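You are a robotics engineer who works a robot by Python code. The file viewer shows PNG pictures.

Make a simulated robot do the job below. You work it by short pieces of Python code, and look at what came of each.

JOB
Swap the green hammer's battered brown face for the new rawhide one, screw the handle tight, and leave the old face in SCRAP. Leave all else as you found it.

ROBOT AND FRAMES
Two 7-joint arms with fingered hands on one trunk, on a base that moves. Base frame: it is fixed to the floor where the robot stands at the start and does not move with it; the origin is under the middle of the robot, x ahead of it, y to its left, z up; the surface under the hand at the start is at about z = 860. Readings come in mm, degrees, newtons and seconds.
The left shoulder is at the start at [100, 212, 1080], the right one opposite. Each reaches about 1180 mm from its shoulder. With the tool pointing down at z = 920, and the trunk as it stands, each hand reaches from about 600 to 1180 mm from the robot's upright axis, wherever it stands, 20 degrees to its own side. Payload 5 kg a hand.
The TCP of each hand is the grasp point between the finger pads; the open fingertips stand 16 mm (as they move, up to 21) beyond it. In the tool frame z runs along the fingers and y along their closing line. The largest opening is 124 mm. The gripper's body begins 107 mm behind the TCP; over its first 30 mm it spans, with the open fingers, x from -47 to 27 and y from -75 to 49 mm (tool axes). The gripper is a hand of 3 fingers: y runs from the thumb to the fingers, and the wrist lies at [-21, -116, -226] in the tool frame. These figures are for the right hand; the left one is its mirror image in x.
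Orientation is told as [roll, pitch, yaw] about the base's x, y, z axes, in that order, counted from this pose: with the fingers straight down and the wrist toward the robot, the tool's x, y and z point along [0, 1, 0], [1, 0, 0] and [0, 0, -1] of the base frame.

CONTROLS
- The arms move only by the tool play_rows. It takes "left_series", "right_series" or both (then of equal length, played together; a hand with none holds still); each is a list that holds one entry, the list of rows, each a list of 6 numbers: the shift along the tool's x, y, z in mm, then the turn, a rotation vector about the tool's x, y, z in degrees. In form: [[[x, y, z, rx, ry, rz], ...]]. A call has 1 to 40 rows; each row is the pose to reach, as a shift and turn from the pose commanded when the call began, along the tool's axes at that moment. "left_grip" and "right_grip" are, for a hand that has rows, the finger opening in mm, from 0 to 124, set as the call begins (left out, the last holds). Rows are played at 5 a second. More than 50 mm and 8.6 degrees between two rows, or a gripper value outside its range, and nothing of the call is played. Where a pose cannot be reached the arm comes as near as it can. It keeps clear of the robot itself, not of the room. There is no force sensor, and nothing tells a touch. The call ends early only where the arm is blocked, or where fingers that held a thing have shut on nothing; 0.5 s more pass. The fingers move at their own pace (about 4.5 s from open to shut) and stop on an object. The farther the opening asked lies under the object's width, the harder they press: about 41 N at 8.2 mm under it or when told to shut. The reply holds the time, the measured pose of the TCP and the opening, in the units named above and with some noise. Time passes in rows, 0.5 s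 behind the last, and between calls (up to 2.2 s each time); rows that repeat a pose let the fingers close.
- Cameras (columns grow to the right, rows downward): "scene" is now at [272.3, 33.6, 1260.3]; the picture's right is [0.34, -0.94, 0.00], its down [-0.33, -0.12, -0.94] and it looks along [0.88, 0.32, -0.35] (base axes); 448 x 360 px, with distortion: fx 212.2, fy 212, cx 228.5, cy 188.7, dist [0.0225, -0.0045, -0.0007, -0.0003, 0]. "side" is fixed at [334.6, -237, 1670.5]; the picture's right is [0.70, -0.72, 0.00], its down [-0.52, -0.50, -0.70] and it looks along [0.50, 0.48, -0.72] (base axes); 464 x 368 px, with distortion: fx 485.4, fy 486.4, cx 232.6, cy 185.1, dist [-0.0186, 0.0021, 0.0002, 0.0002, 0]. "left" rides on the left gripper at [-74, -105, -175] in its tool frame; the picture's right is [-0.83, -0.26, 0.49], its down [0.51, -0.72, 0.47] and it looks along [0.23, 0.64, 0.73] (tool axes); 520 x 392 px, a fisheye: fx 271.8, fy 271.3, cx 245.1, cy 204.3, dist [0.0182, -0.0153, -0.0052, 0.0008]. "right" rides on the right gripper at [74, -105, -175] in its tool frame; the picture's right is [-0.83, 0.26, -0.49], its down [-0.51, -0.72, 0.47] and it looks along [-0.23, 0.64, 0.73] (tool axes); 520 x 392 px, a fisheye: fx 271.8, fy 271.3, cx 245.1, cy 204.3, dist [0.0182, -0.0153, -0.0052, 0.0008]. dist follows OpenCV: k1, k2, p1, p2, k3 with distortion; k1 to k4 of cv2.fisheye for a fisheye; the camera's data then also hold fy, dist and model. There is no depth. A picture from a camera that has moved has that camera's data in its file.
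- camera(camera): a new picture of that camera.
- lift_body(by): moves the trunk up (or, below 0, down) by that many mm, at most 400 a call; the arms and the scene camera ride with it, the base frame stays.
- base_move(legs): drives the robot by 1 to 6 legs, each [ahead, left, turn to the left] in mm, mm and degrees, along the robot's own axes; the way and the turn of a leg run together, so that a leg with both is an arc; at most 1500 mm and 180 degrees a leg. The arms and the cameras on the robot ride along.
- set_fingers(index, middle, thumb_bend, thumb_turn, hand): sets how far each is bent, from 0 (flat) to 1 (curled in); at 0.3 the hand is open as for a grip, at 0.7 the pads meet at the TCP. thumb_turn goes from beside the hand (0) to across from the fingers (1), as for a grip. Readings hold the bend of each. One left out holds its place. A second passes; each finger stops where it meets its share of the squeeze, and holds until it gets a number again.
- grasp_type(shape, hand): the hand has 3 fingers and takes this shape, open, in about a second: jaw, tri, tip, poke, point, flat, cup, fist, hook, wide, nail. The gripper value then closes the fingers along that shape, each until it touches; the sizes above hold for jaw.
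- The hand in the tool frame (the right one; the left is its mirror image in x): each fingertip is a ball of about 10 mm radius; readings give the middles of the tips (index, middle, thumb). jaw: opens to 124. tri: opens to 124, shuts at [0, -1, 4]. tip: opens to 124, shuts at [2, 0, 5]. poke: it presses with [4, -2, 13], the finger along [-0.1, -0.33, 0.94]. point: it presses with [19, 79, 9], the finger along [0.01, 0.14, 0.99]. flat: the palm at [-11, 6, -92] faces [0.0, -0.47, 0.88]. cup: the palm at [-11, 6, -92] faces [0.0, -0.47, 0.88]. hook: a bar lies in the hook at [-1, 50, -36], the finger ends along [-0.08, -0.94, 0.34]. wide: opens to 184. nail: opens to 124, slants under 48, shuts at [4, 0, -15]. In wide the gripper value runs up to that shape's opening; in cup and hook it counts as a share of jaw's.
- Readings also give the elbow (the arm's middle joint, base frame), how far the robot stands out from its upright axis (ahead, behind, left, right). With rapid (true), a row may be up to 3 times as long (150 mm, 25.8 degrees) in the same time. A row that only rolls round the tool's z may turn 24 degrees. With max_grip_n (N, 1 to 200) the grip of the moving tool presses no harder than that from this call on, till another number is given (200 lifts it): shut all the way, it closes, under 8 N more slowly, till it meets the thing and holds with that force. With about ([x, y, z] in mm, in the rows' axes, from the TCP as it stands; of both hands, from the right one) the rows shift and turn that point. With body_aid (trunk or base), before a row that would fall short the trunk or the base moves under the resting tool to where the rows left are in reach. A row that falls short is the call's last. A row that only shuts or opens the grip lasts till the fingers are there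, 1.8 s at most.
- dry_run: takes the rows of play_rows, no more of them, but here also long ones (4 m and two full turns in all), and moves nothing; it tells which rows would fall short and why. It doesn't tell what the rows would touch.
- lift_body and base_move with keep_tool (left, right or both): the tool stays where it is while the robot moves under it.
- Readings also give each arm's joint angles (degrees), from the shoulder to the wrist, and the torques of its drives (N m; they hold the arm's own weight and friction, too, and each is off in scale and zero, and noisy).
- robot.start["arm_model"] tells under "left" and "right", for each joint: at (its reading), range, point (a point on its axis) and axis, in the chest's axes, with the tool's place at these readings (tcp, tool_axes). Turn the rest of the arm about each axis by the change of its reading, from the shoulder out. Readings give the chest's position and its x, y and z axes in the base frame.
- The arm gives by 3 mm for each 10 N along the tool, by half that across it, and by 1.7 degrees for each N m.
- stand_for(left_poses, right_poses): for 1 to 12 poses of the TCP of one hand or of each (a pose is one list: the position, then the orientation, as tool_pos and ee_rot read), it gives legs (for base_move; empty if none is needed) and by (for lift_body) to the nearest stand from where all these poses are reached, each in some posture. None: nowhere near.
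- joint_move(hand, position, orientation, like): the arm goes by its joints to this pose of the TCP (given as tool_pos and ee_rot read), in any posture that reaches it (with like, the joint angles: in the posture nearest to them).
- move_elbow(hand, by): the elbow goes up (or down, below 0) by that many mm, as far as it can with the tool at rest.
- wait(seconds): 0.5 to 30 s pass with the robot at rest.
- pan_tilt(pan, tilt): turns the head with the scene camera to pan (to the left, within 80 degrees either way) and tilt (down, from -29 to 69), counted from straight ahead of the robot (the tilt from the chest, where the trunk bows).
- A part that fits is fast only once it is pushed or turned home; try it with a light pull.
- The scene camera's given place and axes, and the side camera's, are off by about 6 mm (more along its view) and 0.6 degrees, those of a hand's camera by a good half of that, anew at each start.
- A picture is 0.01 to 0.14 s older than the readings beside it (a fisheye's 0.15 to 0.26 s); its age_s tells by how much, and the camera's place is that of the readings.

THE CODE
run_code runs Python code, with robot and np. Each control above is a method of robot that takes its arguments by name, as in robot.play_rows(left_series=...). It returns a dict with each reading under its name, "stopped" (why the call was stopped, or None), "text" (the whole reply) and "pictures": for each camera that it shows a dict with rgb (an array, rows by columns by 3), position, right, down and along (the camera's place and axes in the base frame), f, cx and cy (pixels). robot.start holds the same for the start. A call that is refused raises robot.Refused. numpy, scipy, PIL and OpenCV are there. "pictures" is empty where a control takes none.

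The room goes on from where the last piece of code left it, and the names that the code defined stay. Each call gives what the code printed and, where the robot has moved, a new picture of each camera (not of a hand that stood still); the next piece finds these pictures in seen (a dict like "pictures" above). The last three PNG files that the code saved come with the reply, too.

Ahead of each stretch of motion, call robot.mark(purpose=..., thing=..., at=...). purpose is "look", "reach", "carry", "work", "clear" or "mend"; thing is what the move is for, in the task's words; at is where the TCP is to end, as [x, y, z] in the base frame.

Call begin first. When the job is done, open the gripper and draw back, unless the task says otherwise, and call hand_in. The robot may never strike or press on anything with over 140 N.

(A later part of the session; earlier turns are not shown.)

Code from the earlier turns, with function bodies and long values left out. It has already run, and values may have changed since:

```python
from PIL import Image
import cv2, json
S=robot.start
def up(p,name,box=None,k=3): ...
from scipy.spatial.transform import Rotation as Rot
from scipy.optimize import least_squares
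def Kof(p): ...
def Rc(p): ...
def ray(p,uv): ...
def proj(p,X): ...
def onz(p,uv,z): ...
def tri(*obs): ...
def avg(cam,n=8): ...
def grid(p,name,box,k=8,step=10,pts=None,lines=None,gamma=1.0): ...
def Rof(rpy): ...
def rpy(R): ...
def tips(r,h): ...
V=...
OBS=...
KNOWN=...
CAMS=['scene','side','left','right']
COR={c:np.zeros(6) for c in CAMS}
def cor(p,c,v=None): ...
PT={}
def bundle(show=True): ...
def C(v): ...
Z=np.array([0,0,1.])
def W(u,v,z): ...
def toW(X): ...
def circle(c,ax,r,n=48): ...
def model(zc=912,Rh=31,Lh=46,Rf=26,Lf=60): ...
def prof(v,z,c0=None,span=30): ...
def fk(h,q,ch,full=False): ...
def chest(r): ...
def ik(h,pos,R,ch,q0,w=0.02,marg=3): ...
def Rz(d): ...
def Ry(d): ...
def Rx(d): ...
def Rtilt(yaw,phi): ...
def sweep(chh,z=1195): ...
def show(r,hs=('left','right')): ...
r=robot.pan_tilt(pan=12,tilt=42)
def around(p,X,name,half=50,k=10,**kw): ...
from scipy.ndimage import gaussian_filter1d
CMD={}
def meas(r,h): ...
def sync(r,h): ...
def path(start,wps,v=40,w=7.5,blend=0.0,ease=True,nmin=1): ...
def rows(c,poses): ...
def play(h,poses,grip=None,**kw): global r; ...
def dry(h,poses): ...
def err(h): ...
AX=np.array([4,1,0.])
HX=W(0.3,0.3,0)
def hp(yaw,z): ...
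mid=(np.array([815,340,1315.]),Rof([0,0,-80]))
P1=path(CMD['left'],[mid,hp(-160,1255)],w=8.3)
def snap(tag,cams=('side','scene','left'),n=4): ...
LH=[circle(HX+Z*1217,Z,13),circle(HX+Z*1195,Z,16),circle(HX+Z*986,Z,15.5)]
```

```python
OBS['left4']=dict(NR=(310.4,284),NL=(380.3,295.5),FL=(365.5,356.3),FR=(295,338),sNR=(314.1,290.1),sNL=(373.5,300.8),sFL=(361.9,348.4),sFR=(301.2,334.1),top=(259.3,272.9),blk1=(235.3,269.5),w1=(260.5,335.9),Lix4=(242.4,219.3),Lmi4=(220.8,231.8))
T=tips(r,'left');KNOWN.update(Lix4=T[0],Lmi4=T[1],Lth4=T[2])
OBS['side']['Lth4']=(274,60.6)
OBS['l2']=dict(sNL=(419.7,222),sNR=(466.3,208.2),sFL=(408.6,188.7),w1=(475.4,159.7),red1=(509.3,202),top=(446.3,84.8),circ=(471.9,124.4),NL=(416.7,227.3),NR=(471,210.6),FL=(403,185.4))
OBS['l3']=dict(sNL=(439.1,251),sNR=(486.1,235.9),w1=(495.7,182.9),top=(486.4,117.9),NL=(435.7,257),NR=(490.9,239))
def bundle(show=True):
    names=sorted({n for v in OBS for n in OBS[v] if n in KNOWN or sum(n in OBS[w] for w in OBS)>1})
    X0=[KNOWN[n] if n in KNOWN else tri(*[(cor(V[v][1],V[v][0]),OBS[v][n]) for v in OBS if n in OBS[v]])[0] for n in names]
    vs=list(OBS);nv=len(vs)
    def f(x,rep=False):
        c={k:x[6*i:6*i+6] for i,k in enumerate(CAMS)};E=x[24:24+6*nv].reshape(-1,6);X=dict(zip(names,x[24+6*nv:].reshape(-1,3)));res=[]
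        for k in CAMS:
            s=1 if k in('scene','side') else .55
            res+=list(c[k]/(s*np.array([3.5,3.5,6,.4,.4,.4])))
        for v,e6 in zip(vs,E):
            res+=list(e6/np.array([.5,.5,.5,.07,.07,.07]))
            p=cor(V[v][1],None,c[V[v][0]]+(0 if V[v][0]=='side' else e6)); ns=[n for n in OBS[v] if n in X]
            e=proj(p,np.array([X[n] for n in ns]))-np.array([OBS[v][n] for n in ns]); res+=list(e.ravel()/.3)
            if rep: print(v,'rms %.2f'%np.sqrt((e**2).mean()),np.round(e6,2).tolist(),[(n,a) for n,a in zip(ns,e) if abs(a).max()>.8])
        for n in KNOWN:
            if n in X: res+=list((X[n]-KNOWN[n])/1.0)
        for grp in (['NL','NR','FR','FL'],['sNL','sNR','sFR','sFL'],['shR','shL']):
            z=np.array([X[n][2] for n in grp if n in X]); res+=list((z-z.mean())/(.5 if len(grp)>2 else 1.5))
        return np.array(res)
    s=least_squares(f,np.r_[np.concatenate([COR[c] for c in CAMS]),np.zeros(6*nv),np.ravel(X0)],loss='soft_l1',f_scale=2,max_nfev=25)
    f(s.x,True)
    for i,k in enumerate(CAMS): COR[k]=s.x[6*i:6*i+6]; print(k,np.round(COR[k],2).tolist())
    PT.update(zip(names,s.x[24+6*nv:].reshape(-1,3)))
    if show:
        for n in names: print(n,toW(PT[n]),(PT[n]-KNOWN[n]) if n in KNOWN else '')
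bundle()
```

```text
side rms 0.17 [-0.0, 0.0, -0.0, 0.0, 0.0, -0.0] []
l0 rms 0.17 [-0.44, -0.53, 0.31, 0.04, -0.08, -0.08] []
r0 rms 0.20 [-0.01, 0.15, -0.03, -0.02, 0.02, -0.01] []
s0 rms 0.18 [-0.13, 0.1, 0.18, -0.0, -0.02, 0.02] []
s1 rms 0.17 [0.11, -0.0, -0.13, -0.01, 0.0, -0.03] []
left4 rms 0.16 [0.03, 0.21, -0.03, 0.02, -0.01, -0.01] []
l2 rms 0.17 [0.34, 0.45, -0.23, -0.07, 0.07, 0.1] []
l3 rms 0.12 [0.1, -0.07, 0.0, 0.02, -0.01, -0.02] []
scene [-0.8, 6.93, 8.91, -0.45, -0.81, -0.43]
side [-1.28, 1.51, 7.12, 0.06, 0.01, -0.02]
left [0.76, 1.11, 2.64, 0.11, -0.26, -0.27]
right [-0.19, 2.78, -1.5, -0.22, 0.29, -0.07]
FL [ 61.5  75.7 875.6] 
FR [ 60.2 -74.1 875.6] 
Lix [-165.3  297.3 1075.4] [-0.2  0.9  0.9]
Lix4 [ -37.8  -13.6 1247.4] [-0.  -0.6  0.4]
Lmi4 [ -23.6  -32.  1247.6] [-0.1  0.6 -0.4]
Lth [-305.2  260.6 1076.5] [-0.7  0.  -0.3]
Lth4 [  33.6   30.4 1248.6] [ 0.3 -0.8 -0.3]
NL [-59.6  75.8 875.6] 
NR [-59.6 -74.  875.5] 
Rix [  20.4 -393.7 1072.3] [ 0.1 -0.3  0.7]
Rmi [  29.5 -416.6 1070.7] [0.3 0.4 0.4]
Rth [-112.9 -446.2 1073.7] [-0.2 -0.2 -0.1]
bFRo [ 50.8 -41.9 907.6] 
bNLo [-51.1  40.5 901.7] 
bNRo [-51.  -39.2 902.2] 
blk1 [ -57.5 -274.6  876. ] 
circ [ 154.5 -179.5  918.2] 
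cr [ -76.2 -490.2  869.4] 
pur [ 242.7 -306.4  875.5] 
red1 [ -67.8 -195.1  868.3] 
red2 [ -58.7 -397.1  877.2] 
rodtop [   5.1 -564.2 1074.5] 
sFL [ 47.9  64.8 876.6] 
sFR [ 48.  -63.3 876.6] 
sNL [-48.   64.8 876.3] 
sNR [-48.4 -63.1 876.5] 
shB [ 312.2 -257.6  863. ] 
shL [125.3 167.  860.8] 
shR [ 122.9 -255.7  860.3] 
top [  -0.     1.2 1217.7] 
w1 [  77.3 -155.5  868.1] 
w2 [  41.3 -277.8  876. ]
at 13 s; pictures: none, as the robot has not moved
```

```python
H=W(0.2,0.9,0);HX=H.copy();print(H)
CMD['left']=(CMD['left'][0]+[1,.5,-2],CMD['left'][1])
play('left',path(CMD['left'],[hp(-160,1190)],v=25));err('left');print(r['left_joint torques'])
play('left',[CMD['left']],grip=0);show(r,['left']);err('left')
snap('5')
LH=[circle(HX+Z*1217.5,Z,11),circle(HX+Z*986,Z,15.5)]
around(C('left5'),HX+Z*1190,'a.png',90,6,lines=LH,pts=tips(r,'left'),gamma=.7)
around(C('side5'),HX+Z*950,'b.png',45,10,lines=LH)
```

```text
[830.5 175.1   0. ]
["left joints allow a turn about the tool's z of: [50.0, -300.0]"]
left err [-1.6  1.1  2.5] [0.06, 0.13, 0.1]
[51.64, -1.57, 16.26, -1.51, 0.94, -0.79, 0.31]
["left joints allow a turn about the tool's z of: [50.0, -300.0]"]
t 17.0 stopped: None base [78.1, 0.8, -0.1] chest [102.5, -0.4, 1339.8]
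left [828.9, 180.6, 1192.1] [0.0, -0.2, -159.9] w 19.6 W [  -3.2    4.7 1192.1] 
   q [118.5, 27.9, -103.1, 61.4, 133.5, -110.7, -122.4] 
   tq [51.74, -3.06, 16.95, -1.35, 1.18, -0.59, 0.18] 
   tips [[-11.2, 13.8, 4.1], [16.1, 20.1, 5.5], [0.0, -23.0, 3.1]] elbow [550.8, 403.8, 1417.5]
left err [-1.2  1.4  2.1] [-0.07, 0.19, 0.1]
at 17 s; pictures: scene, left, side, a.png, b.png
```

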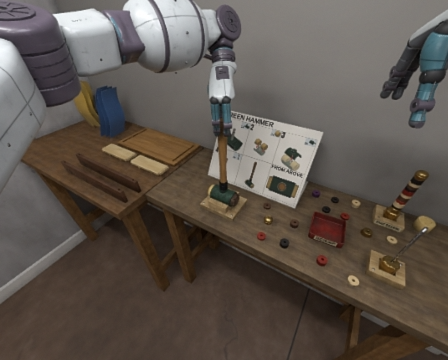

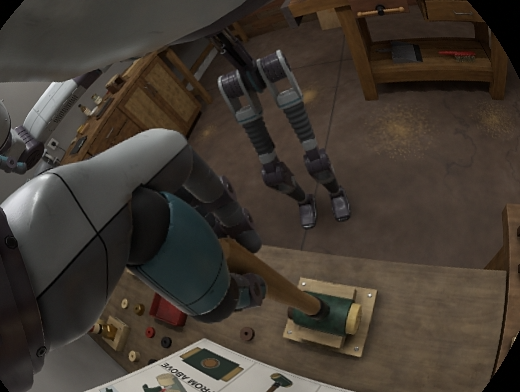

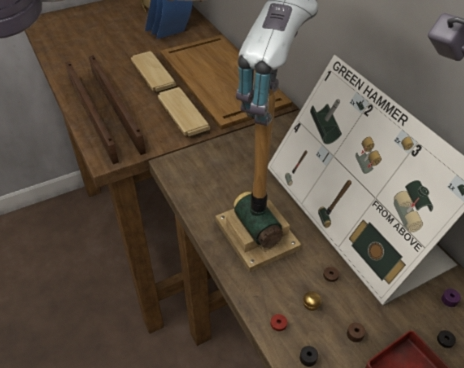

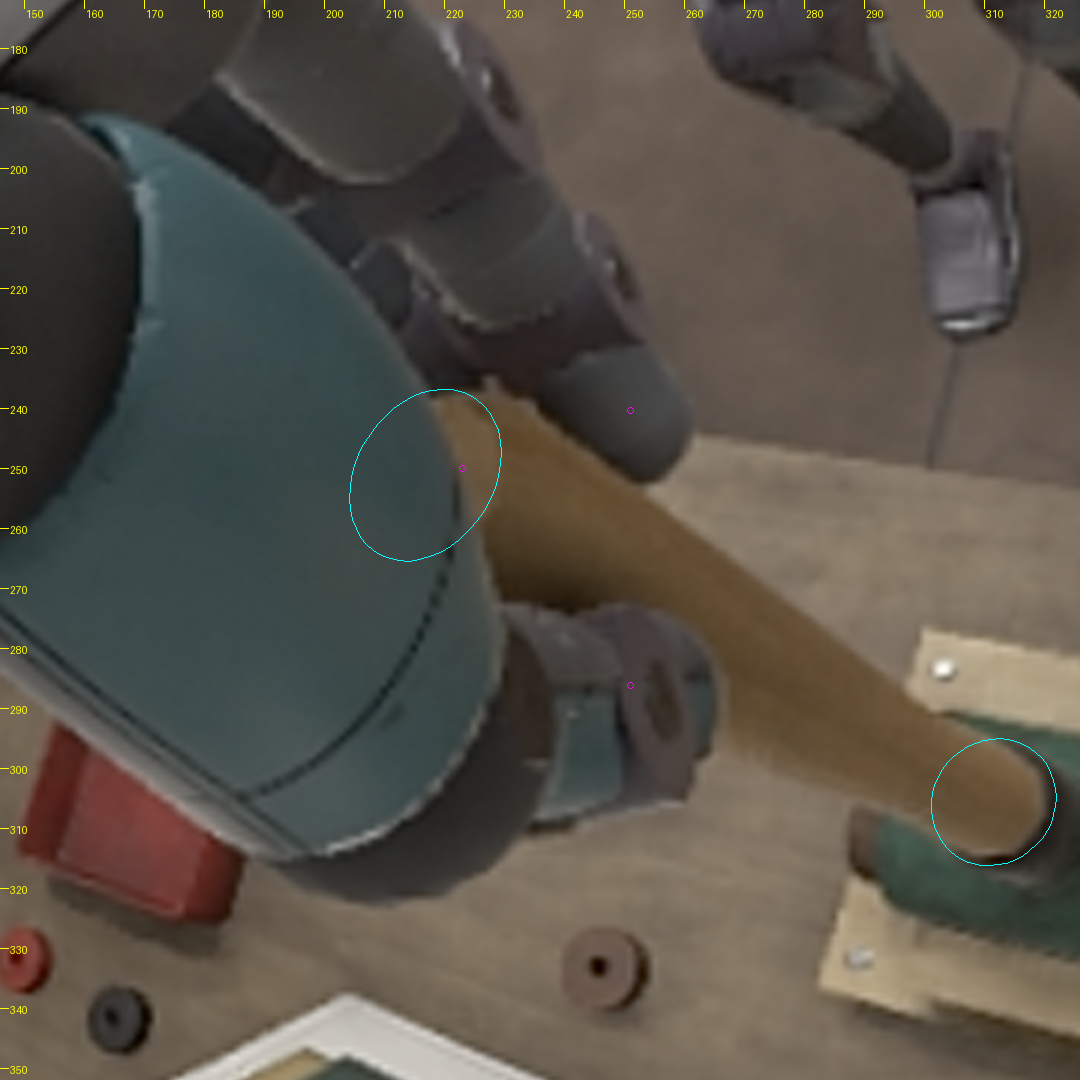

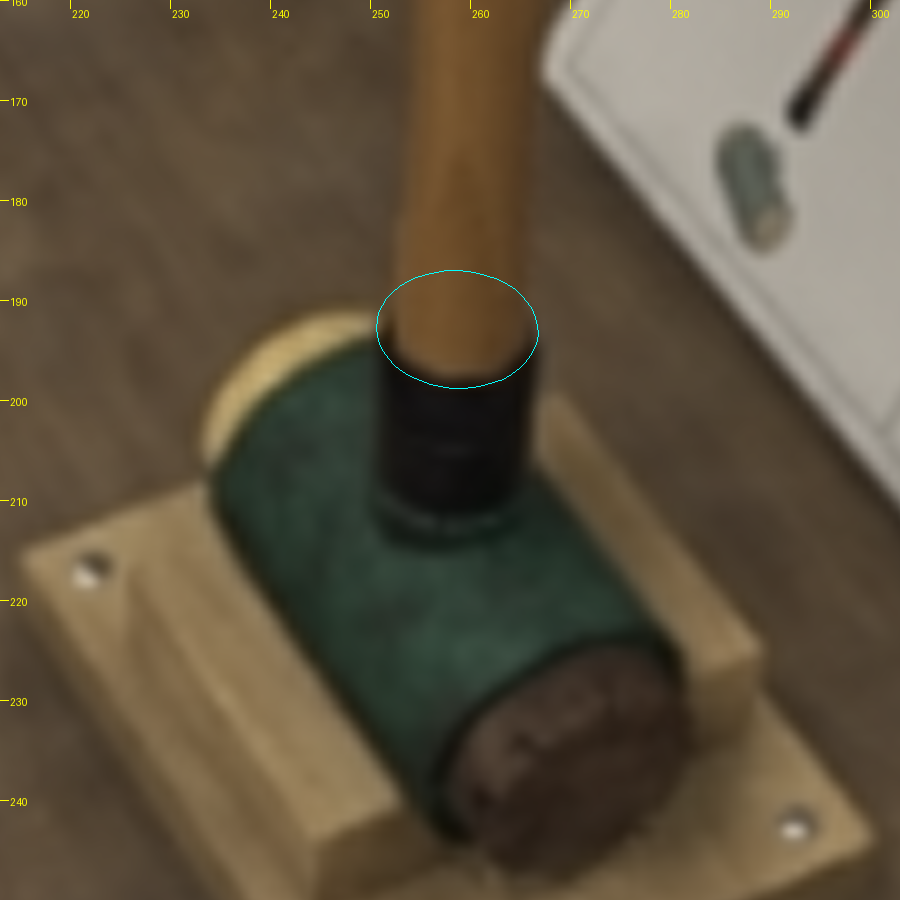

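```python
CMD['left']=(CMD['left'][0]-np.array([1,.5,-2]),CMD['left'][1])
AX=np.array([4.8,0.2,0.])
robot.mark(purpose='work',thing="unscrew the green hammer's handle",at=hp(130,1194)[0].tolist())
play('left',[hp(y,1192) for y in (-157,-151,-142,-131,-119,-107,-97,-92)]);show(r,['left']);err('left')
snap('6')
around(C('left6'),HX+Z*1190,'a.png',90,6,lines=LH,pts=tips(r,'left'),gamma=.7)
around(C('side6'),HX+Z*950,'b.png',45,10,lines=LH)
```

```text
["left joints allow a turn about the tool's z of: [120.0, -230.0]"]
t 19.1 stopped: None base [78.1, 0.8, -0.1] chest [102.9, -0.7, 1340.3]
left [826.6, 173.5, 1192.3] [0.0, -0.5, -91.7] w 9.6 W [  -3.3   -2.7 1192.3] 
   q [123.6, 44.5, -106.8, 82.6, 135.6, -67.5, -63.3] 
   tq [44.34, -3.68, 18.74, -1.79, 0.68, 0.0, 0.11] 
   tips [[-7.7, -2.0, -0.2], [15.0, 23.4, 6.8], [-2.0, -15.2, 2.1]] elbow [474.3, 523.4, 1429.5]
left err [ 0.9 -2.   0.3] [-0.5, 0.02, 0.3]
at 19 s; pictures: scene, left, side, a.png, b.png
```

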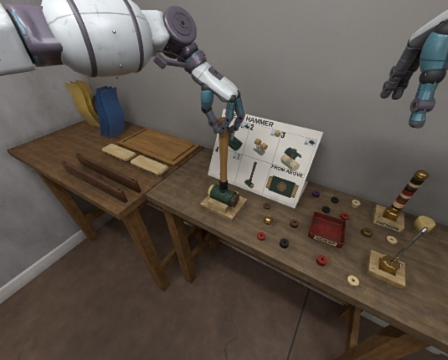

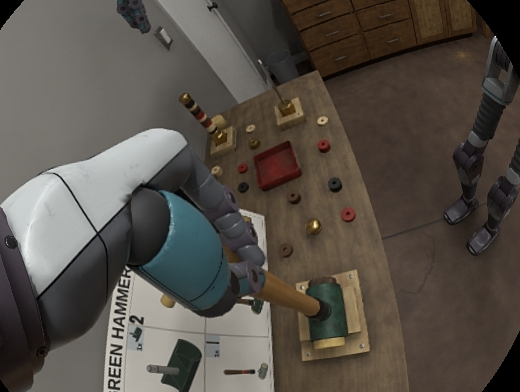

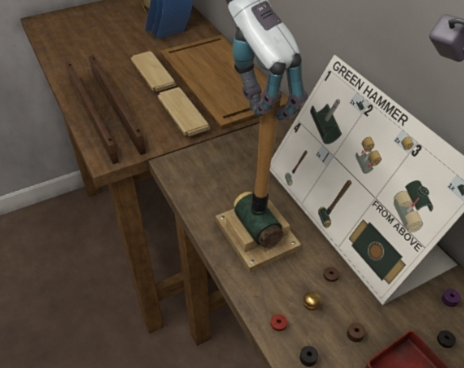

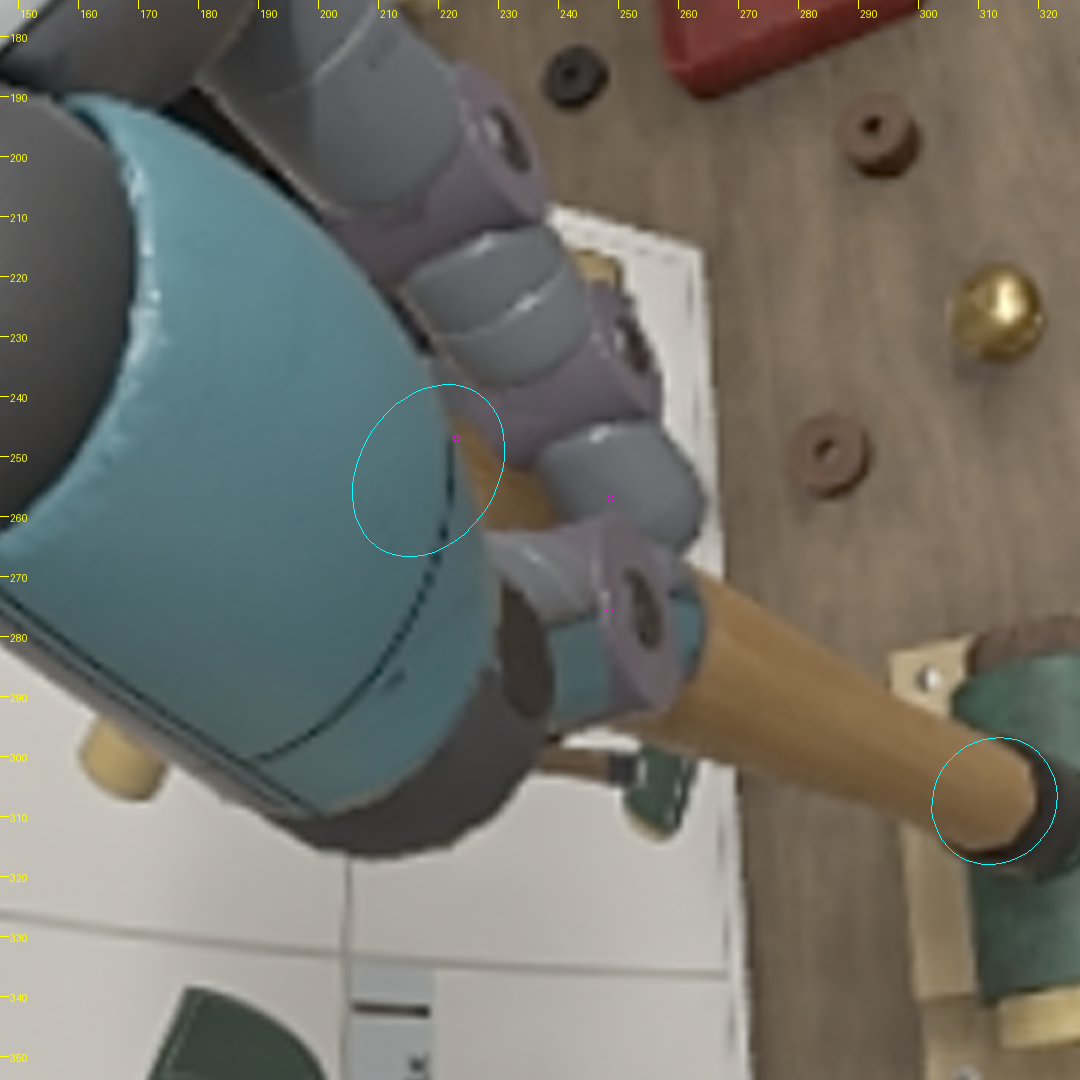

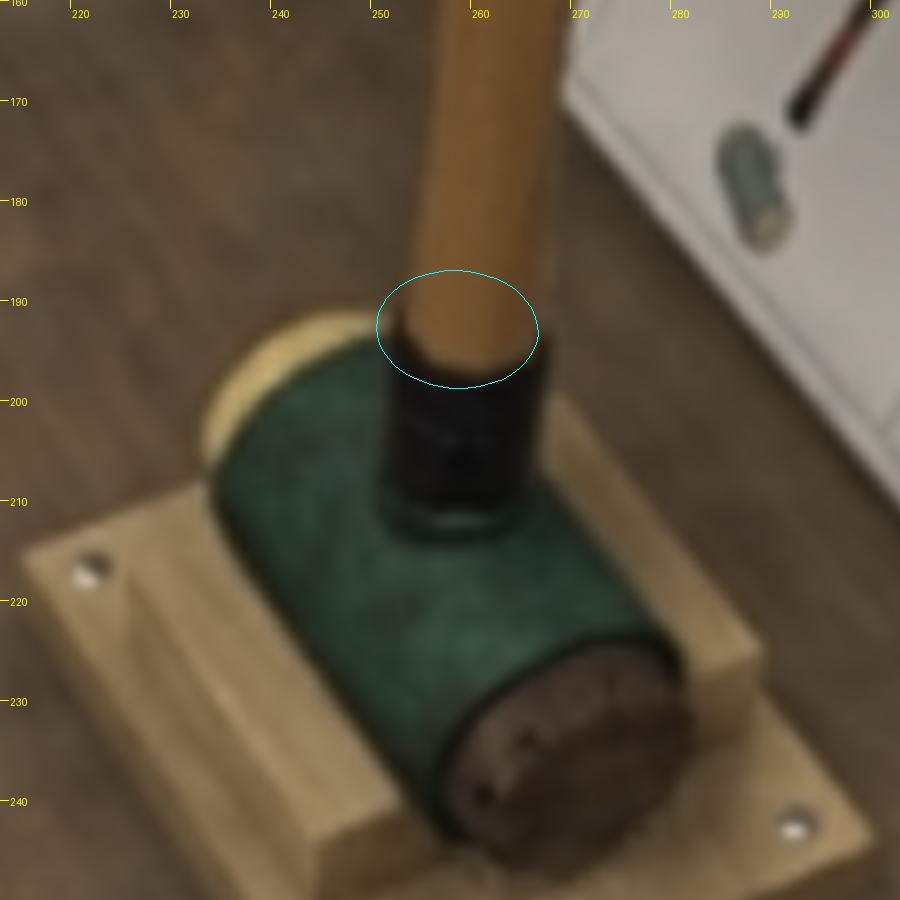

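```python
def crop(p,box,k,gamma=.7,lines=None,pts=None,step=10):
    grid(p,'/tmp/_t.png',box,k,gamma=gamma,lines=lines,pts=pts,step=step);return np.array(Image.open('/tmp/_t.png'))
def side_by(name,*ims):
    h=max(i.shape[0] for i in ims);Image.fromarray(np.concatenate([np.pad(i,((0,h-i.shape[0]),(0,4),(0,0))) for i in ims],1)).save(name)
snap('6',n=10)
side_by('a.png',*[crop(C(v),(255,255,340,335),8) for v in('left5','left6')])
side_by('b.png',*[crop(C(v),(240,110,290,220),9) for v in('side','side5','side6')])
grid(C('left6'),'c.png',(285,260,385,370),10,gamma=.7,lines=model(909.5,30,45,25,58))
for z in range(965,1150,15): print(z,[(v,[float(x) for x in prof(v,z)]) for v in ('side6','scene6','left6')])
```

```text
965 [('side6', [29.7, 2.4]), ('scene6', [30.6, 1.1]), ('left6', [17.0, -0.6])]
980 [('side6', [40.0, -2.0]), ('scene6', [32.3, 0.9]), ('left6', [24.5, -0.2])]
995 [('side6', [17.1, -0.7]), ('scene6', [25.3, 1.8]), ('left6', [27.6, -1.6])]
1010 [('side6', [17.7, 0.6]), ('scene6', [25.9, 1.8]), ('left6', [25.3, -0.6])]
1025 [('side6', [20.3, 2.1]), ('scene6', [25.0, 2.0]), ('left6', [24.4, -0.9])]
1040 [('side6', [29.0, 7.4]), ('scene6', [25.0, 2.5]), ('left6', [28.4, -1.8])]
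1055 [('side6', [23.9, 4.9]), ('scene6', [24.0, 2.5]), ('left6', [27.2, 0.3])]
1070 [('side6', [24.8, 5.3]), ('scene6', [24.3, 3.2]), ('left6', [32.8, 1.6])]
1085 [('side6', [28.6, 7.2]), ('scene6', [25.5, 4.0]), ('left6', [24.3, -3.1])]
1100 [('side6', [27.7, 6.8]), ('scene6', [27.5, 4.4]), ('left6', [25.8, -3.9])]
1115 [('side6', [29.0, 7.4]), ('scene6', [32.2, 1.9]), ('left6', [26.2, -4.2])]
1130 [('side6', [27.9, 6.9]), ('scene6', [30.8, 6.5]), ('left6', [27.5, -4.9])]
1145 [('side6', [21.6, 3.7]), ('scene6', [42.0, -0.2]), ('left6', [30.1, -6.2])]
at 19 s; pictures: _t.png, b.png, c.png
```

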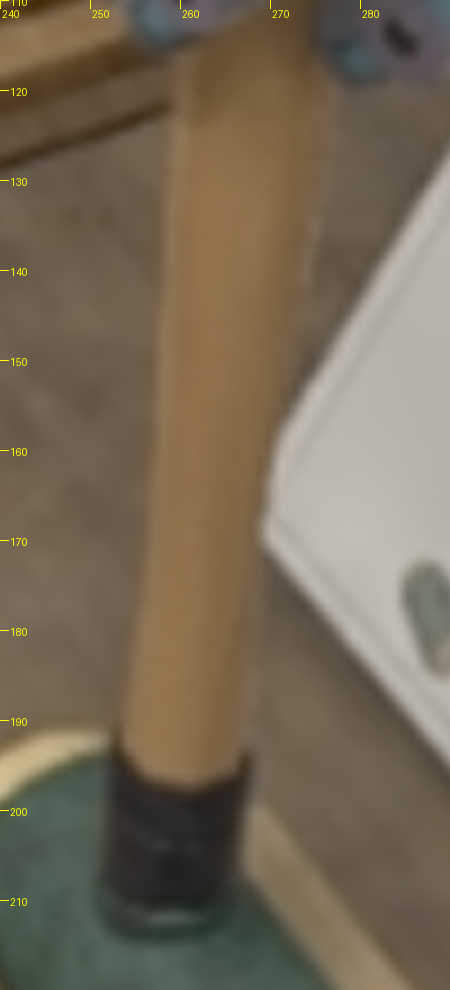

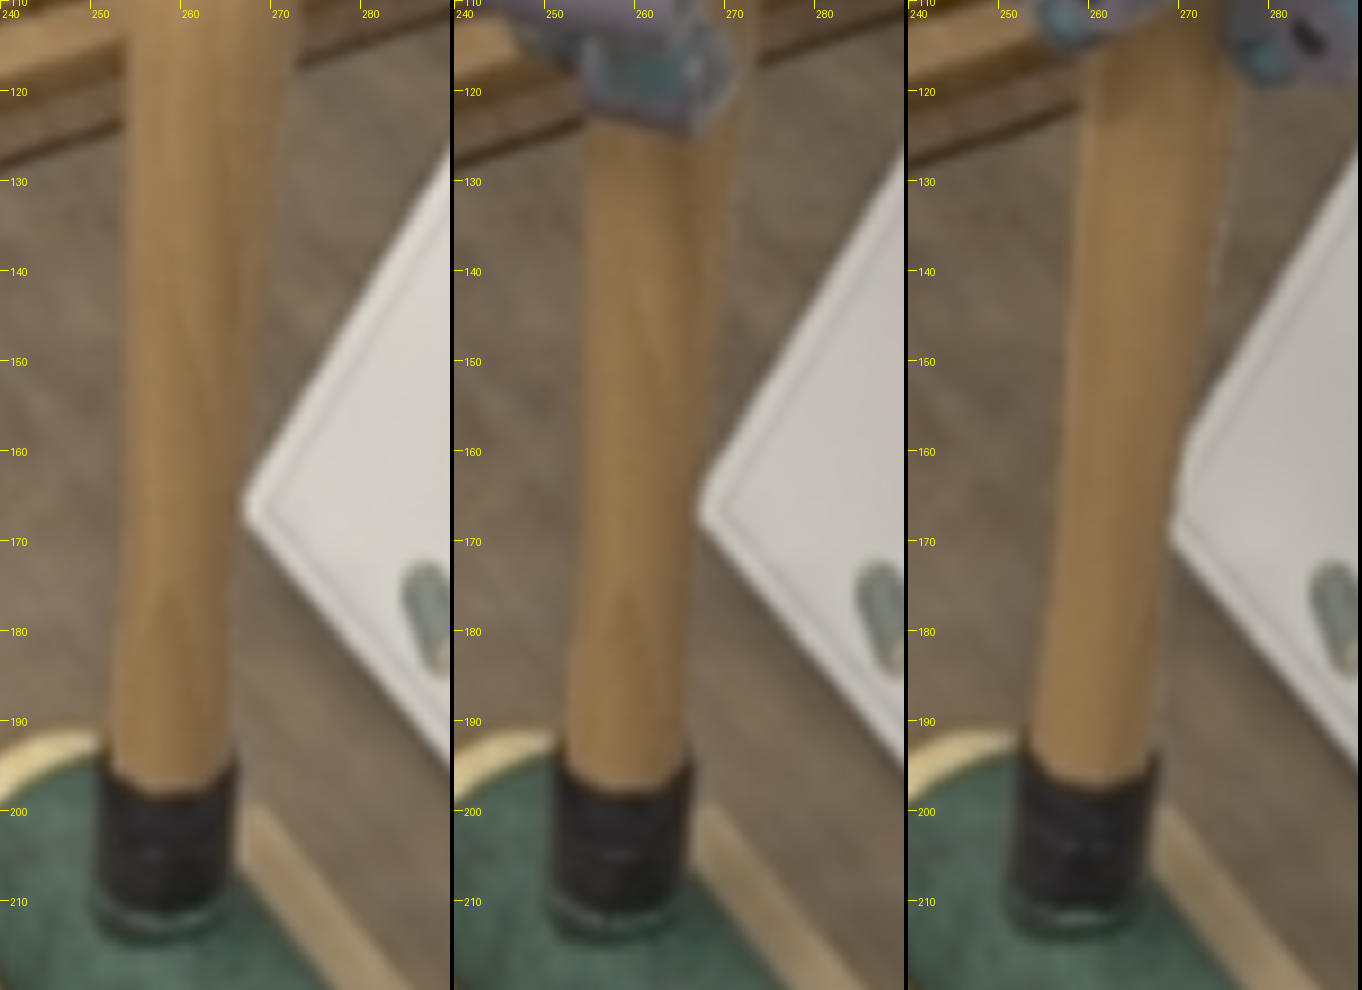

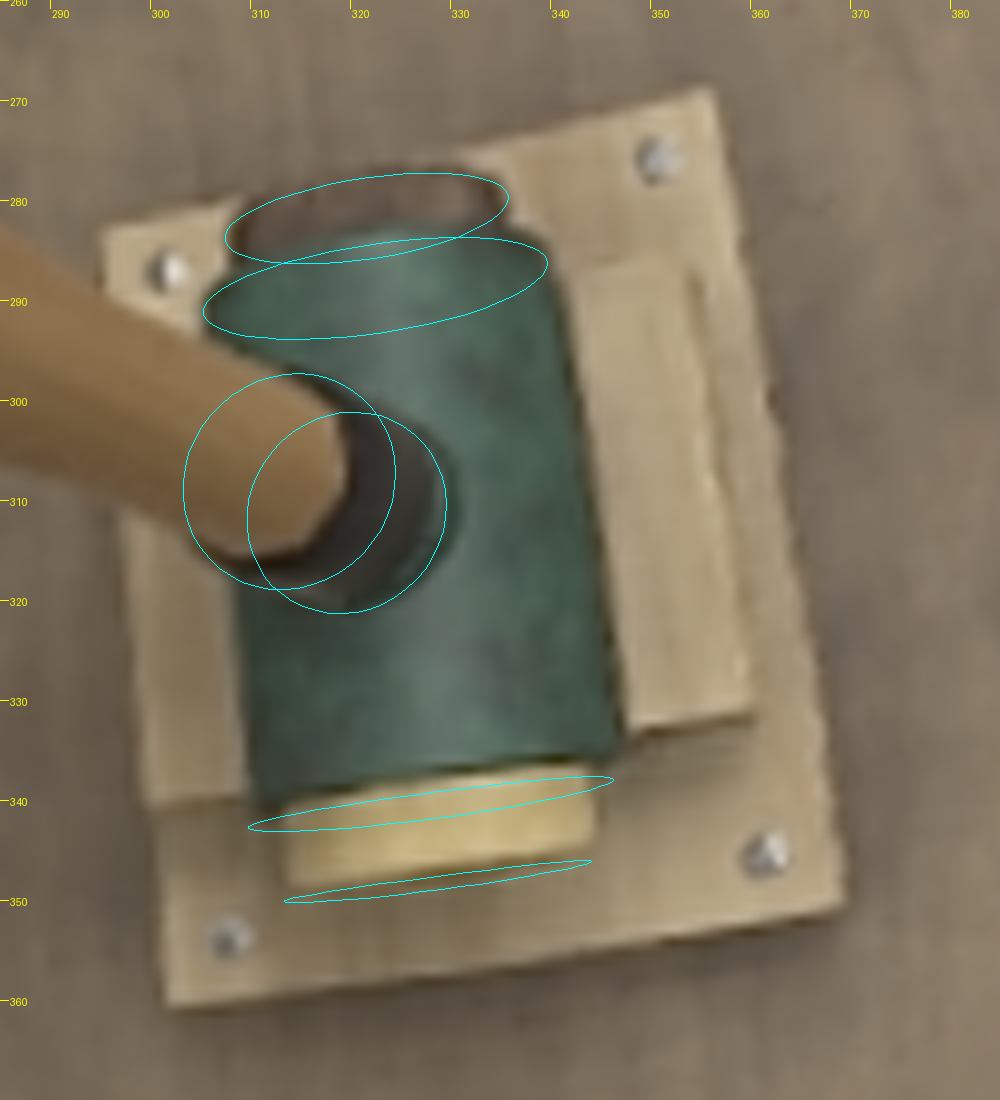

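```python
def crop(p,box,k,gamma=.7,lines=None,pts=None,step=10):
    import io
    bio=io.BytesIO();bio.name='x.bmp';grid(p,bio,box,k,gamma=gamma,lines=lines,pts=pts,step=step);bio.seek(0);return np.array(Image.open(bio))
robot.mark(purpose='mend',thing="grip on the green hammer's handle",at=CMD['left'][0].tolist())
play('left',[CMD['left']],grip=46);show(r,['left']);err('left')
snap('7')
around(C('left7'),HX+Z*1130,'a.png',90,6,lines=LH,pts=list(tips(r,'left'))+[PT[n] for n in('sNL','sNR','sFL','sFR')],gamma=.7)
side_by('b.png',*[crop(C(v),(240,110,290,220),9) for v in('side','side6','side7')])
print(r['left_bend'])
```

```text
["left joints allow a turn about the tool's z of: [120.0, -230.0]"]
t 20.8 stopped: None base [78.1, 0.8, -0.1] chest [102.8, -0.2, 1340.4]
left [825.1, 174.5, 1191.5] [-0.1, -0.2, -92.0] w 46.7 W [  -5.    -2.2 1191.5] 
   q [123.6, 44.5, -106.9, 82.5, 135.5, -67.7, -63.4] 
   tq [45.53, -5.52, 18.51, -1.66, 1.14, 0.41, 0.27] 
   tips [[-8.1, 32.6, 4.9], [14.7, 34.6, 5.1], [0.4, -34.7, 2.7]] elbow [474.3, 523.4, 1429.5]
left err [-0.6 -1.  -0.5] [-0.2, 0.11, -0.0]
[0.55, 0.55, 0.55, 1.0]
at 21 s; pictures: scene, left, side, a.png, b.png
```

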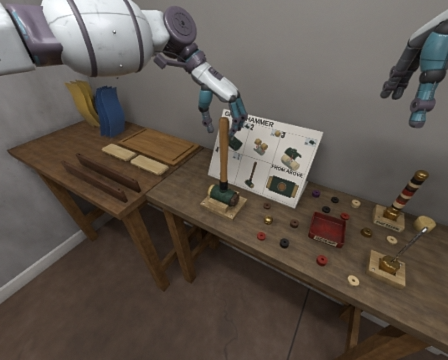

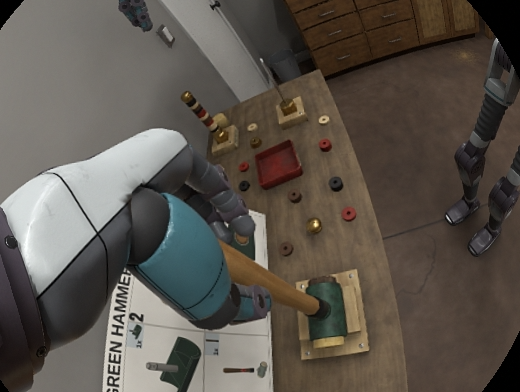

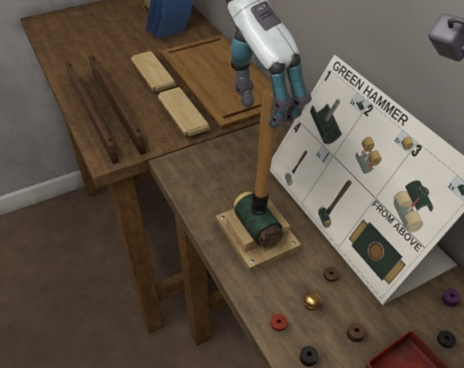

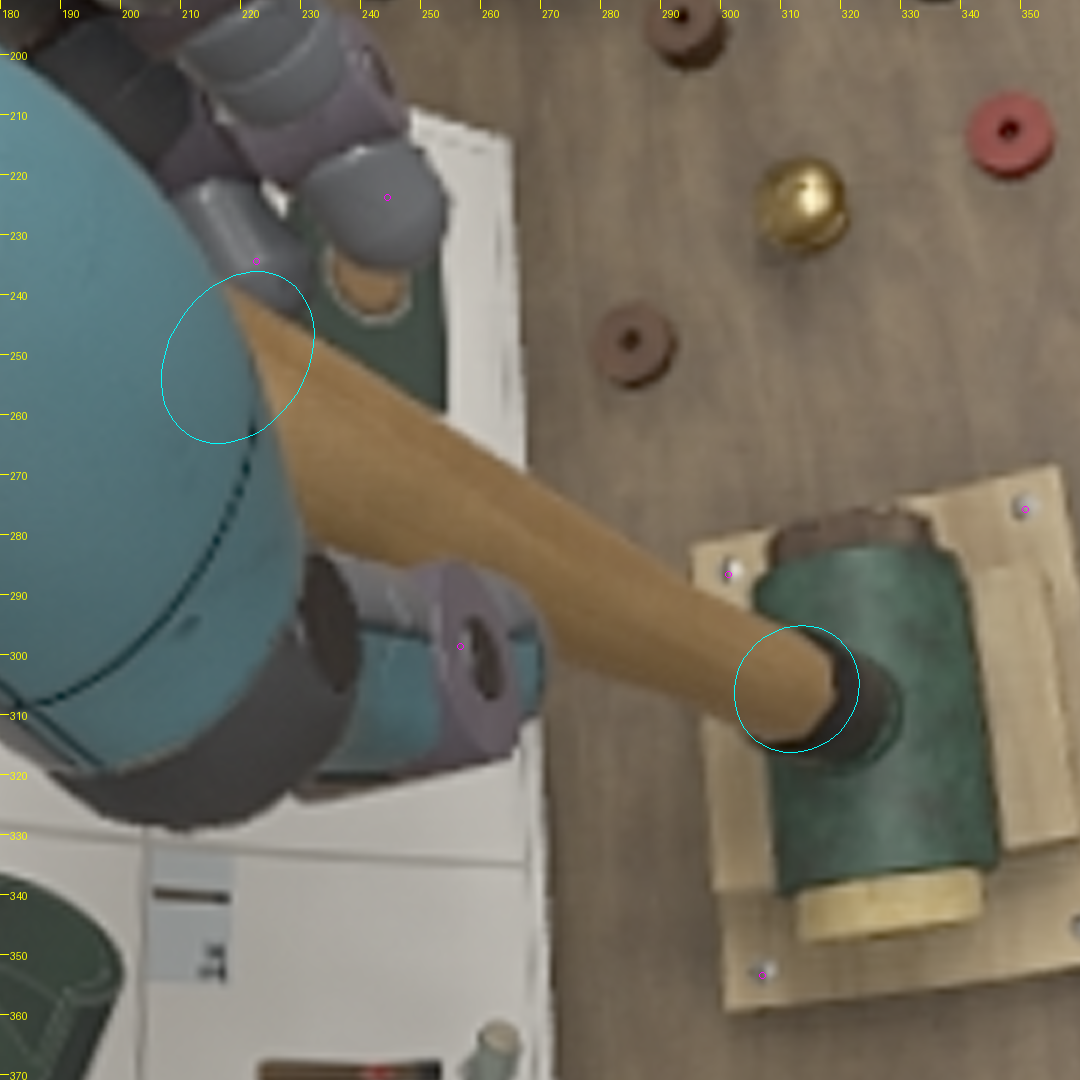

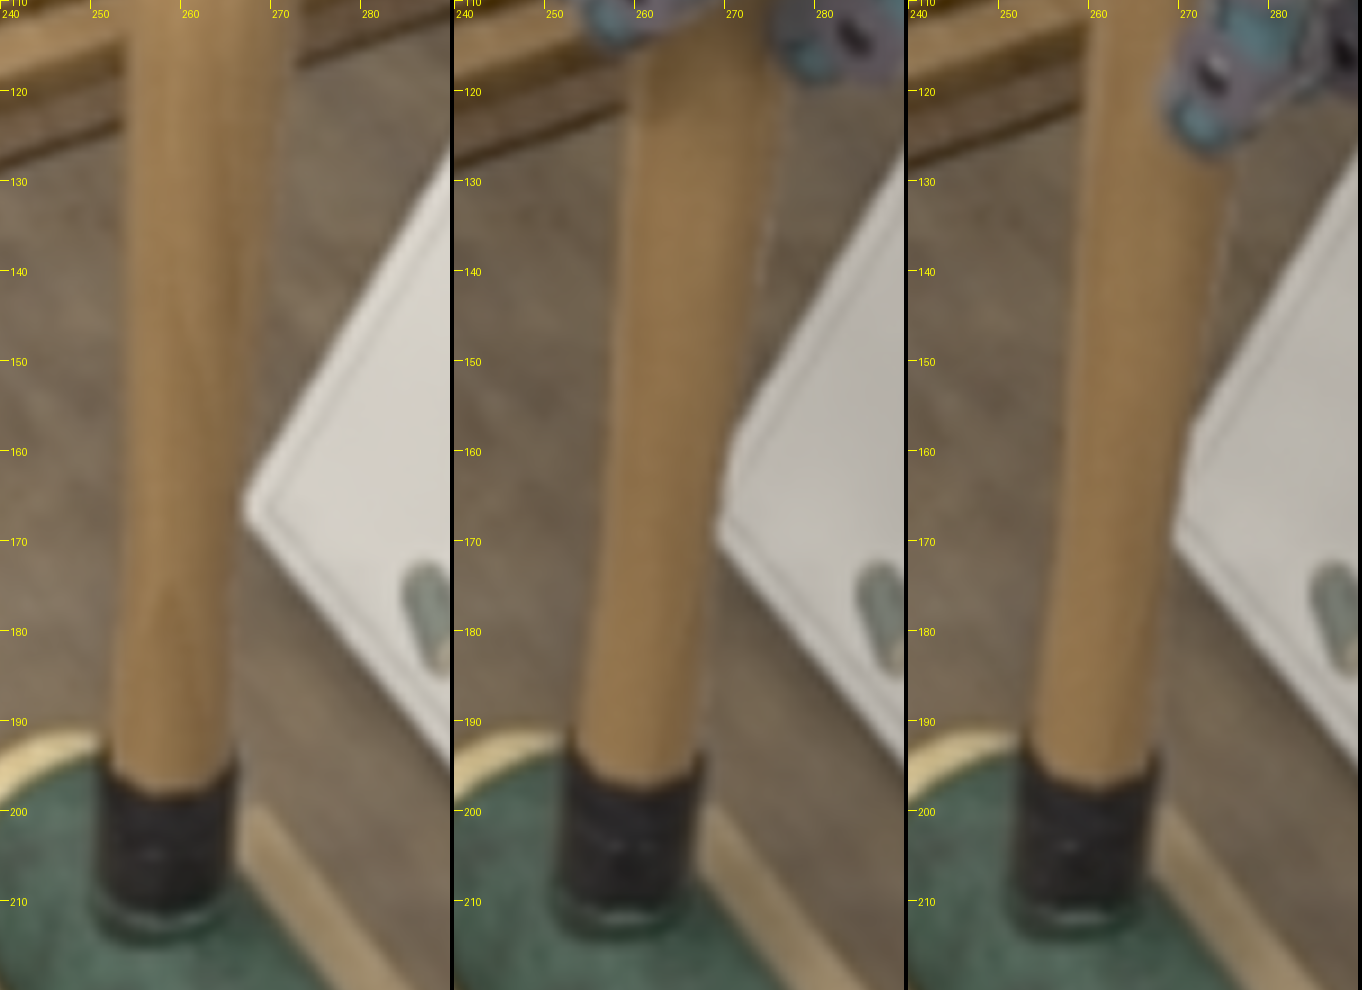

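```python
def edge2(p,c,ax=Z,span=24,mode='wood',rr=(8,19)):
    d=c-p['position'];n=np.cross(d,ax);n/=np.linalg.norm(n)
    s=np.arange(-span,span,.1);ims=[]
    for dz in(-2,0,2):
        u=proj(p,c+dz*np.array(ax)+s[:,None]*n).astype(np.float32)
        if u.min()<1 or u[:,0].max()>p['rgb'].shape[1]-2 or u[:,1].max()>p['rgb'].shape[0]-2: return None
        ims.append(cv2.remap(p['rgbf'],u[:,0][None],u[:,1][None],cv2.INTER_LINEAR)[0])
    im=np.mean(ims,0)
    f=(im[:,0]-1.25*im[:,2]) if mode=='wood' else -im.mean(1)
    g=gaussian_filter1d(f,8,order=1)
    m1=(s<-rr[0])&(s>-rr[1]);m2=(s>rr[0])&(s<rr[1])
    e1=s[m1][g[m1].argmax()];e2=s[m2][g[m2].argmin()]
    G=np.linalg.norm(gaussian_filter1d(im,6,axis=0,order=1),axis=1)
    def ref(e): m=abs(s-e)<2;w=G[m]**3;return (s[m]*w).sum()/w.sum()
    e1,e2=ref(e1),ref(e2)
    return n,(e1+e2)/2,e2-e1,min(g[m1].max(),-g[m2].min())
def haxis(views,bot,top,lo=48,hi=205,verbose=True):
    bot=np.array(bot,float);top=np.array(top,float)
    for it in range(3):
        Ls=top[2]-bot[2];A_=[];B_=[];T_=[]
        for v in views:
            p=C(v)
            for s in np.arange(lo,hi,8.):
                t=s/Ls;c=bot+(top-bot)*t;e=edge2(p,c)
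                wexp=np.interp(s,[40,120,160,200,240],[24.5,24.3,26.5,29,31.5])
                if e is None or abs(e[2]-wexp)>3.5 or e[3]<.25: continue
                A_.append(np.r_[e[0][:2]*(1-t),e[0][:2]*t]);B_.append(e[1]);T_.append(v)
        A_=np.array(A_);B_=np.array(B_)
        s=least_squares(lambda x:A_@x-B_,np.zeros(4),loss='cauchy',f_scale=.5);bot[:2]+=s.x[:2];top[:2]+=s.x[2:]
    if verbose: print({v:(T_.count(v),round(float(np.median(s.fun[np.array(T_)==v])),2)) for v in set(T_)},'bot',toW(bot),'top',toW(top))
    return bot,top
haxis(['side4','scene4','left4'],W(0,0,948),W(0,0,1187))
haxis(['side5','scene5','left5'],W(0,0,948),W(0,0,1187))
haxis(['side6','scene6','left6'],W(1,-2,948),W(9,-2,1187))
hb,ht=haxis(['side7','scene7','left7'],W(1,-2,948),W(9,-2,1187))
```

```text
{'scene4': (19, 0.17), 'left4': (17, -0.01), 'side4': (17, 0.01)} bot [  0.8   1.2 948. ] top [  -1.3   -1.7 1187. ]
{'side5': (17, 0.2), 'scene5': (19, -0.15), 'left5': (15, 0.07)} bot [  0.1  -0.4 948. ] top [   1.3   -0.4 1187. ]
{'side6': (18, -0.32), 'scene6': (20, 0.31), 'left6': (14, -0.08)} bot [ -0.3  -1.1 948. ] top [  11.9    0.3 1187. ]
{'scene7': (20, 0.61), 'side7': (17, -0.25), 'left7': (11, -0.11)} bot [  0.3  -0.1 948. ] top [  12.9   -0.7 1187. ]
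at 21 s; pictures: none, as the robot has not moved
```

```python
AX=np.array([4.0,0.5,0.])
def hp(yaw,z,u=0,v=0,ax=None): R=Rof([0,0,yaw]);return (W(u,v,z)-R@(AX if ax is None else ax),R)
robot.mark(purpose='mend',thing="grip on the green hammer's handle",at=hp(-165,1194,11.5,-1)[0].tolist())
play('left',[hp(-96,1193,7,-.5),hp(-108,1194,11.5,-1),hp(-125,1194,11.5,-1),hp(-143,1194,11.5,-1),hp(-158,1194,11.5,-1),hp(-165,1194,11.5,-1)])
```

```text
Traceback (most recent call last):
  File "code25", line 4, in <module>
    play('left',[hp(-96,1193,7,-.5),hp(-108,1194,11.5,-1),hp(-125,1194,11.5,-1),hp(-143,1194,11.5,-1),hp(-158,1194,11.5,-1),hp(-165,1194,11.5,-1)])
    ~~~~^^^^^^^^^^^^^^^^^^^^^^^^^^^^^^^^^^^^^^^^^^^^^^^^^^^^^^^^^^^^^^^^^^^^^^^^^^^^^^^^^^^^^^^^^^^^^^^^^^^^^^^^^^^^^^^^^^^^^^^^^^^^^^^^^^^^^^^^^^^
  File "code16", line 29, in play
    r=robot.play_rows(**k)
Refused: row 2 steps farther than a row can; nothing moved
at 21 s; pictures: scene, side
```

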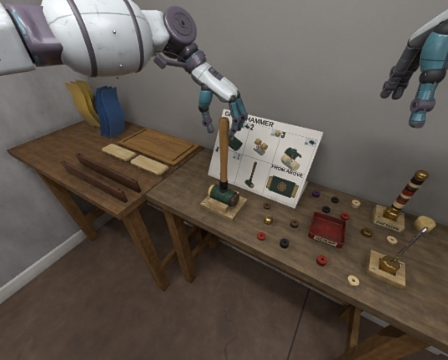

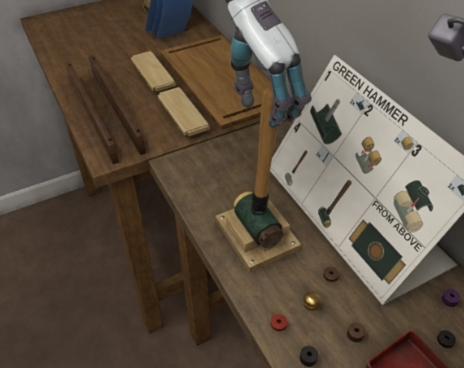

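```python
play('left',[hp(-96,1193,6,-.5),hp(-104,1194,11.5,-1)]+[hp(y,1194,11.5,-1) for y in(-118,-132,-146,-158,-165)]);err('left')
play('left',[CMD['left']],grip=18);show(r,['left']);err('left')
def circ3(T):
    T=np.array(T)[:,:2];c=np.linalg.solve(2*(T[1:]-T[0]),(T[1:]**2).sum(1)-(T[0]**2).sum());return c,round(float(np.linalg.norm(T[0]-c)),1)
print(circ3(r['left_fingertips']))
snap('8');hb,ht=haxis(['side8','scene8','left8'],W(1,-2,948),W(11,-1,1187))
around(C('left8'),HX+Z*1130,'a.png',90,6,pts=list(tips(r,'left'))+[PT[n] for n in('sNL','sNR','sFL','sFR')],gamma=.7)
```

```text
["left joints allow a turn about the tool's z of: [40.0, -310.0]"]
left err [ 1.9 -0.3 -0.9] [-0.3, 0.33, 0.2]
["left joints allow a turn about the tool's z of: [40.0, -310.0]"]
t 24.1 stopped: None base [78.1, 0.8, -0.1] chest [102.2, 0.6, 1340.5]
left [842.0, 175.4, 1192.5] [0.0, -0.4, -164.8] w 25.3 W [  10.8    3.8 1192.5] 
   q [117.8, 24.9, -102.3, 56.8, 131.2, -114.4, -127.9] 
   tq [54.31, -3.13, 16.01, -0.84, 1.46, -0.62, 0.19] 
   tips [[-9.3, 18.7, 4.2], [16.0, 22.7, 4.5], [-0.3, -21.5, 1.7]] elbow [561.5, 380.9, 1412.2]
left err [ 1.4  0.8 -1.5] [-0.1, 0.39, 0.2]
(array([6.4, 1.1]), 23.6)
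{'side8': (17, -0.05), 'left8': (17, -0.01), 'scene8': (20, -0.03)} bot [  3.    2.4 948. ] top [  12.3   -2.2 1187. ]
at 24 s; pictures: scene, left, side, a.png
```

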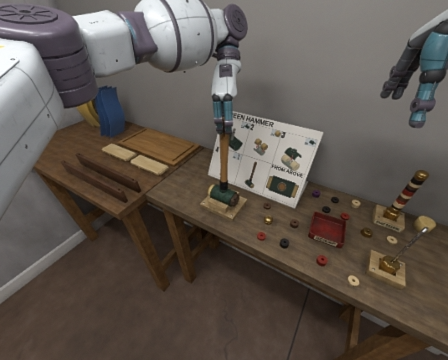

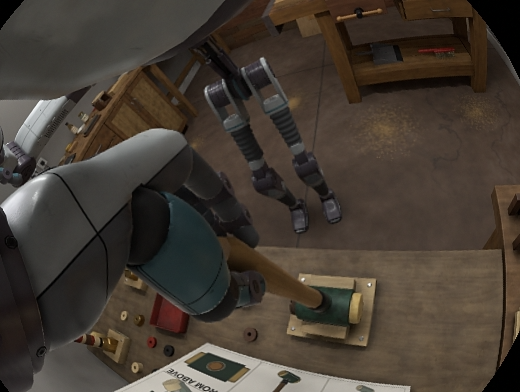

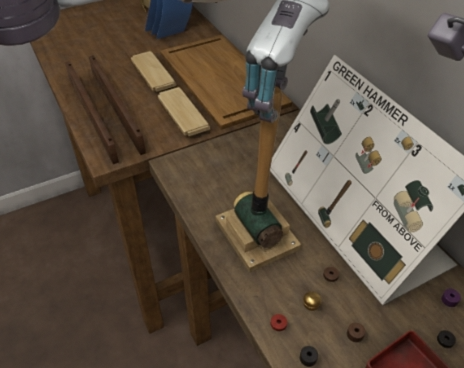

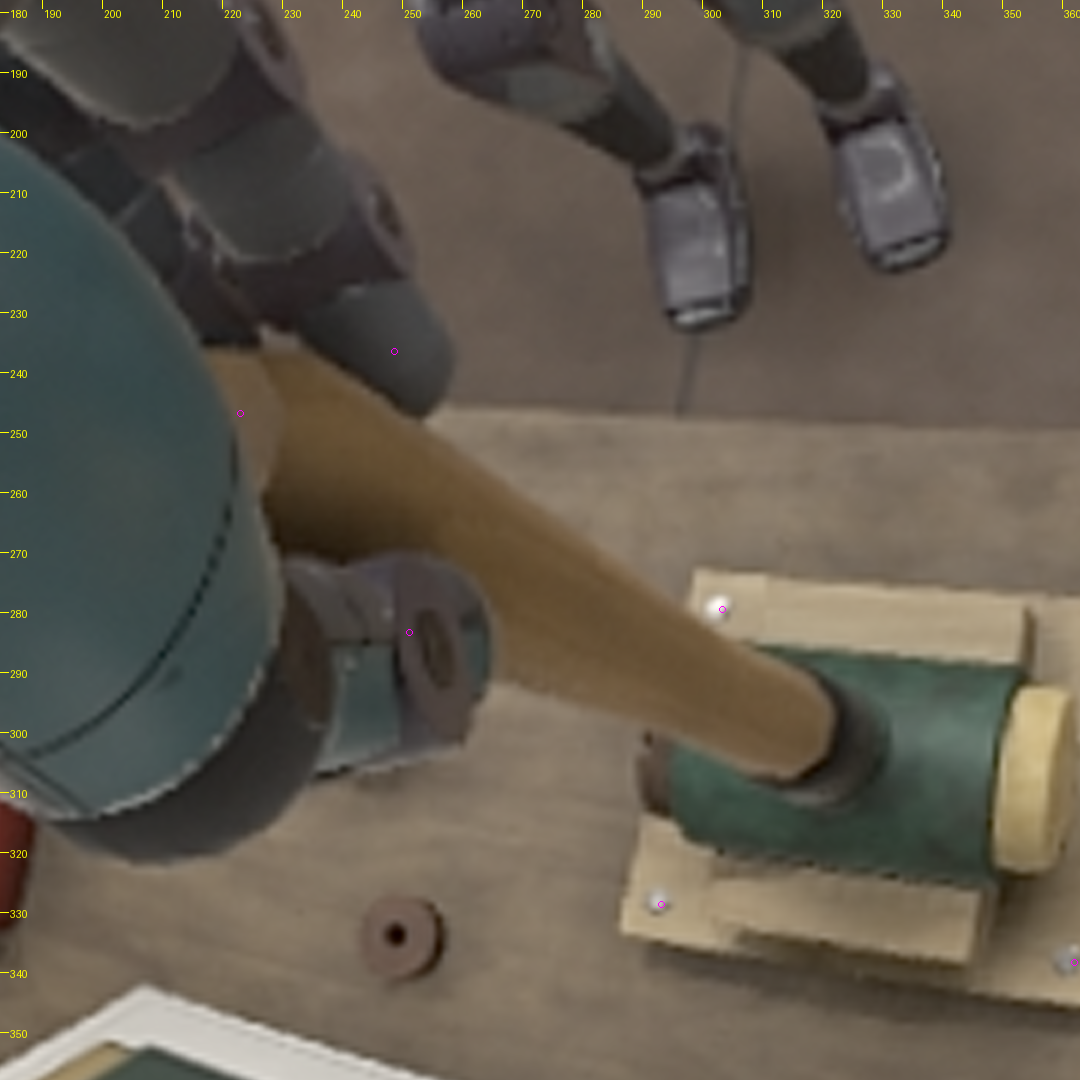

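```python
AX=np.array([5.3,0.8,0.])
robot.mark(purpose='work',thing="unscrew the green hammer's handle",at=hp(130,1196)[0].tolist())
ys=[-143,-130,-115,-100,-85,-70,-55,-42,-33,-30]
play('left',[hp(-164,1194,8.5,-1),hp(-160,1194,3.5,-1),hp(-153,1194,0,-1)]+[hp(y,1194+(y+153)/150,0,-1) for y in ys]);show(r,['left']);err('left');print(circ3(r['left_fingertips']))
snap('9');hb,ht=haxis(['side9','scene9','left9'],W(0,-1,948),W(1,-1,1187))
side_by('a.png',*[crop(C(v),(240,150,290,250),9) for v in('side','side8','side9')])
side_by('b.png',*[crop(C(v),(205,215,340,325),5) for v in('left8','left9')])
```

```text
["left joints allow a turn about the tool's z of: [180.0, -170.0]"]
t 27.2 stopped: None base [78.1, 0.8, -0.1] chest [101.8, 0.1, 1340.8]
left [827.3, 171.1, 1193.5] [0.1, 0.2, -29.9] w 23.9 W [  -1.9   -4.8 1193.5] 
   q [142.6, 46.0, -128.6, 104.1, 95.8, -39.9, 25.9] 
   tq [40.23, -10.88, 17.95, -3.62, -0.19, 1.37, 0.29] 
   tips [[-8.9, 17.6, 3.2], [14.5, 22.2, 3.9], [0.1, -19.9, 2.2]] elbow [419.2, 534.2, 1525.4]
left err [ 0.4  1.1 -1.3] [0.19, 0.12, 0.1]
(array([6.4, 1.4]), 22.3)
{'scene9': (19, -0.45), 'side9': (17, 0.11), 'left9': (18, 0.19)} bot [  2.   1. 948.] top [   0.9   -1.4 1187. ]
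at 27 s; pictures: scene, left, side, a.png, b.png
```

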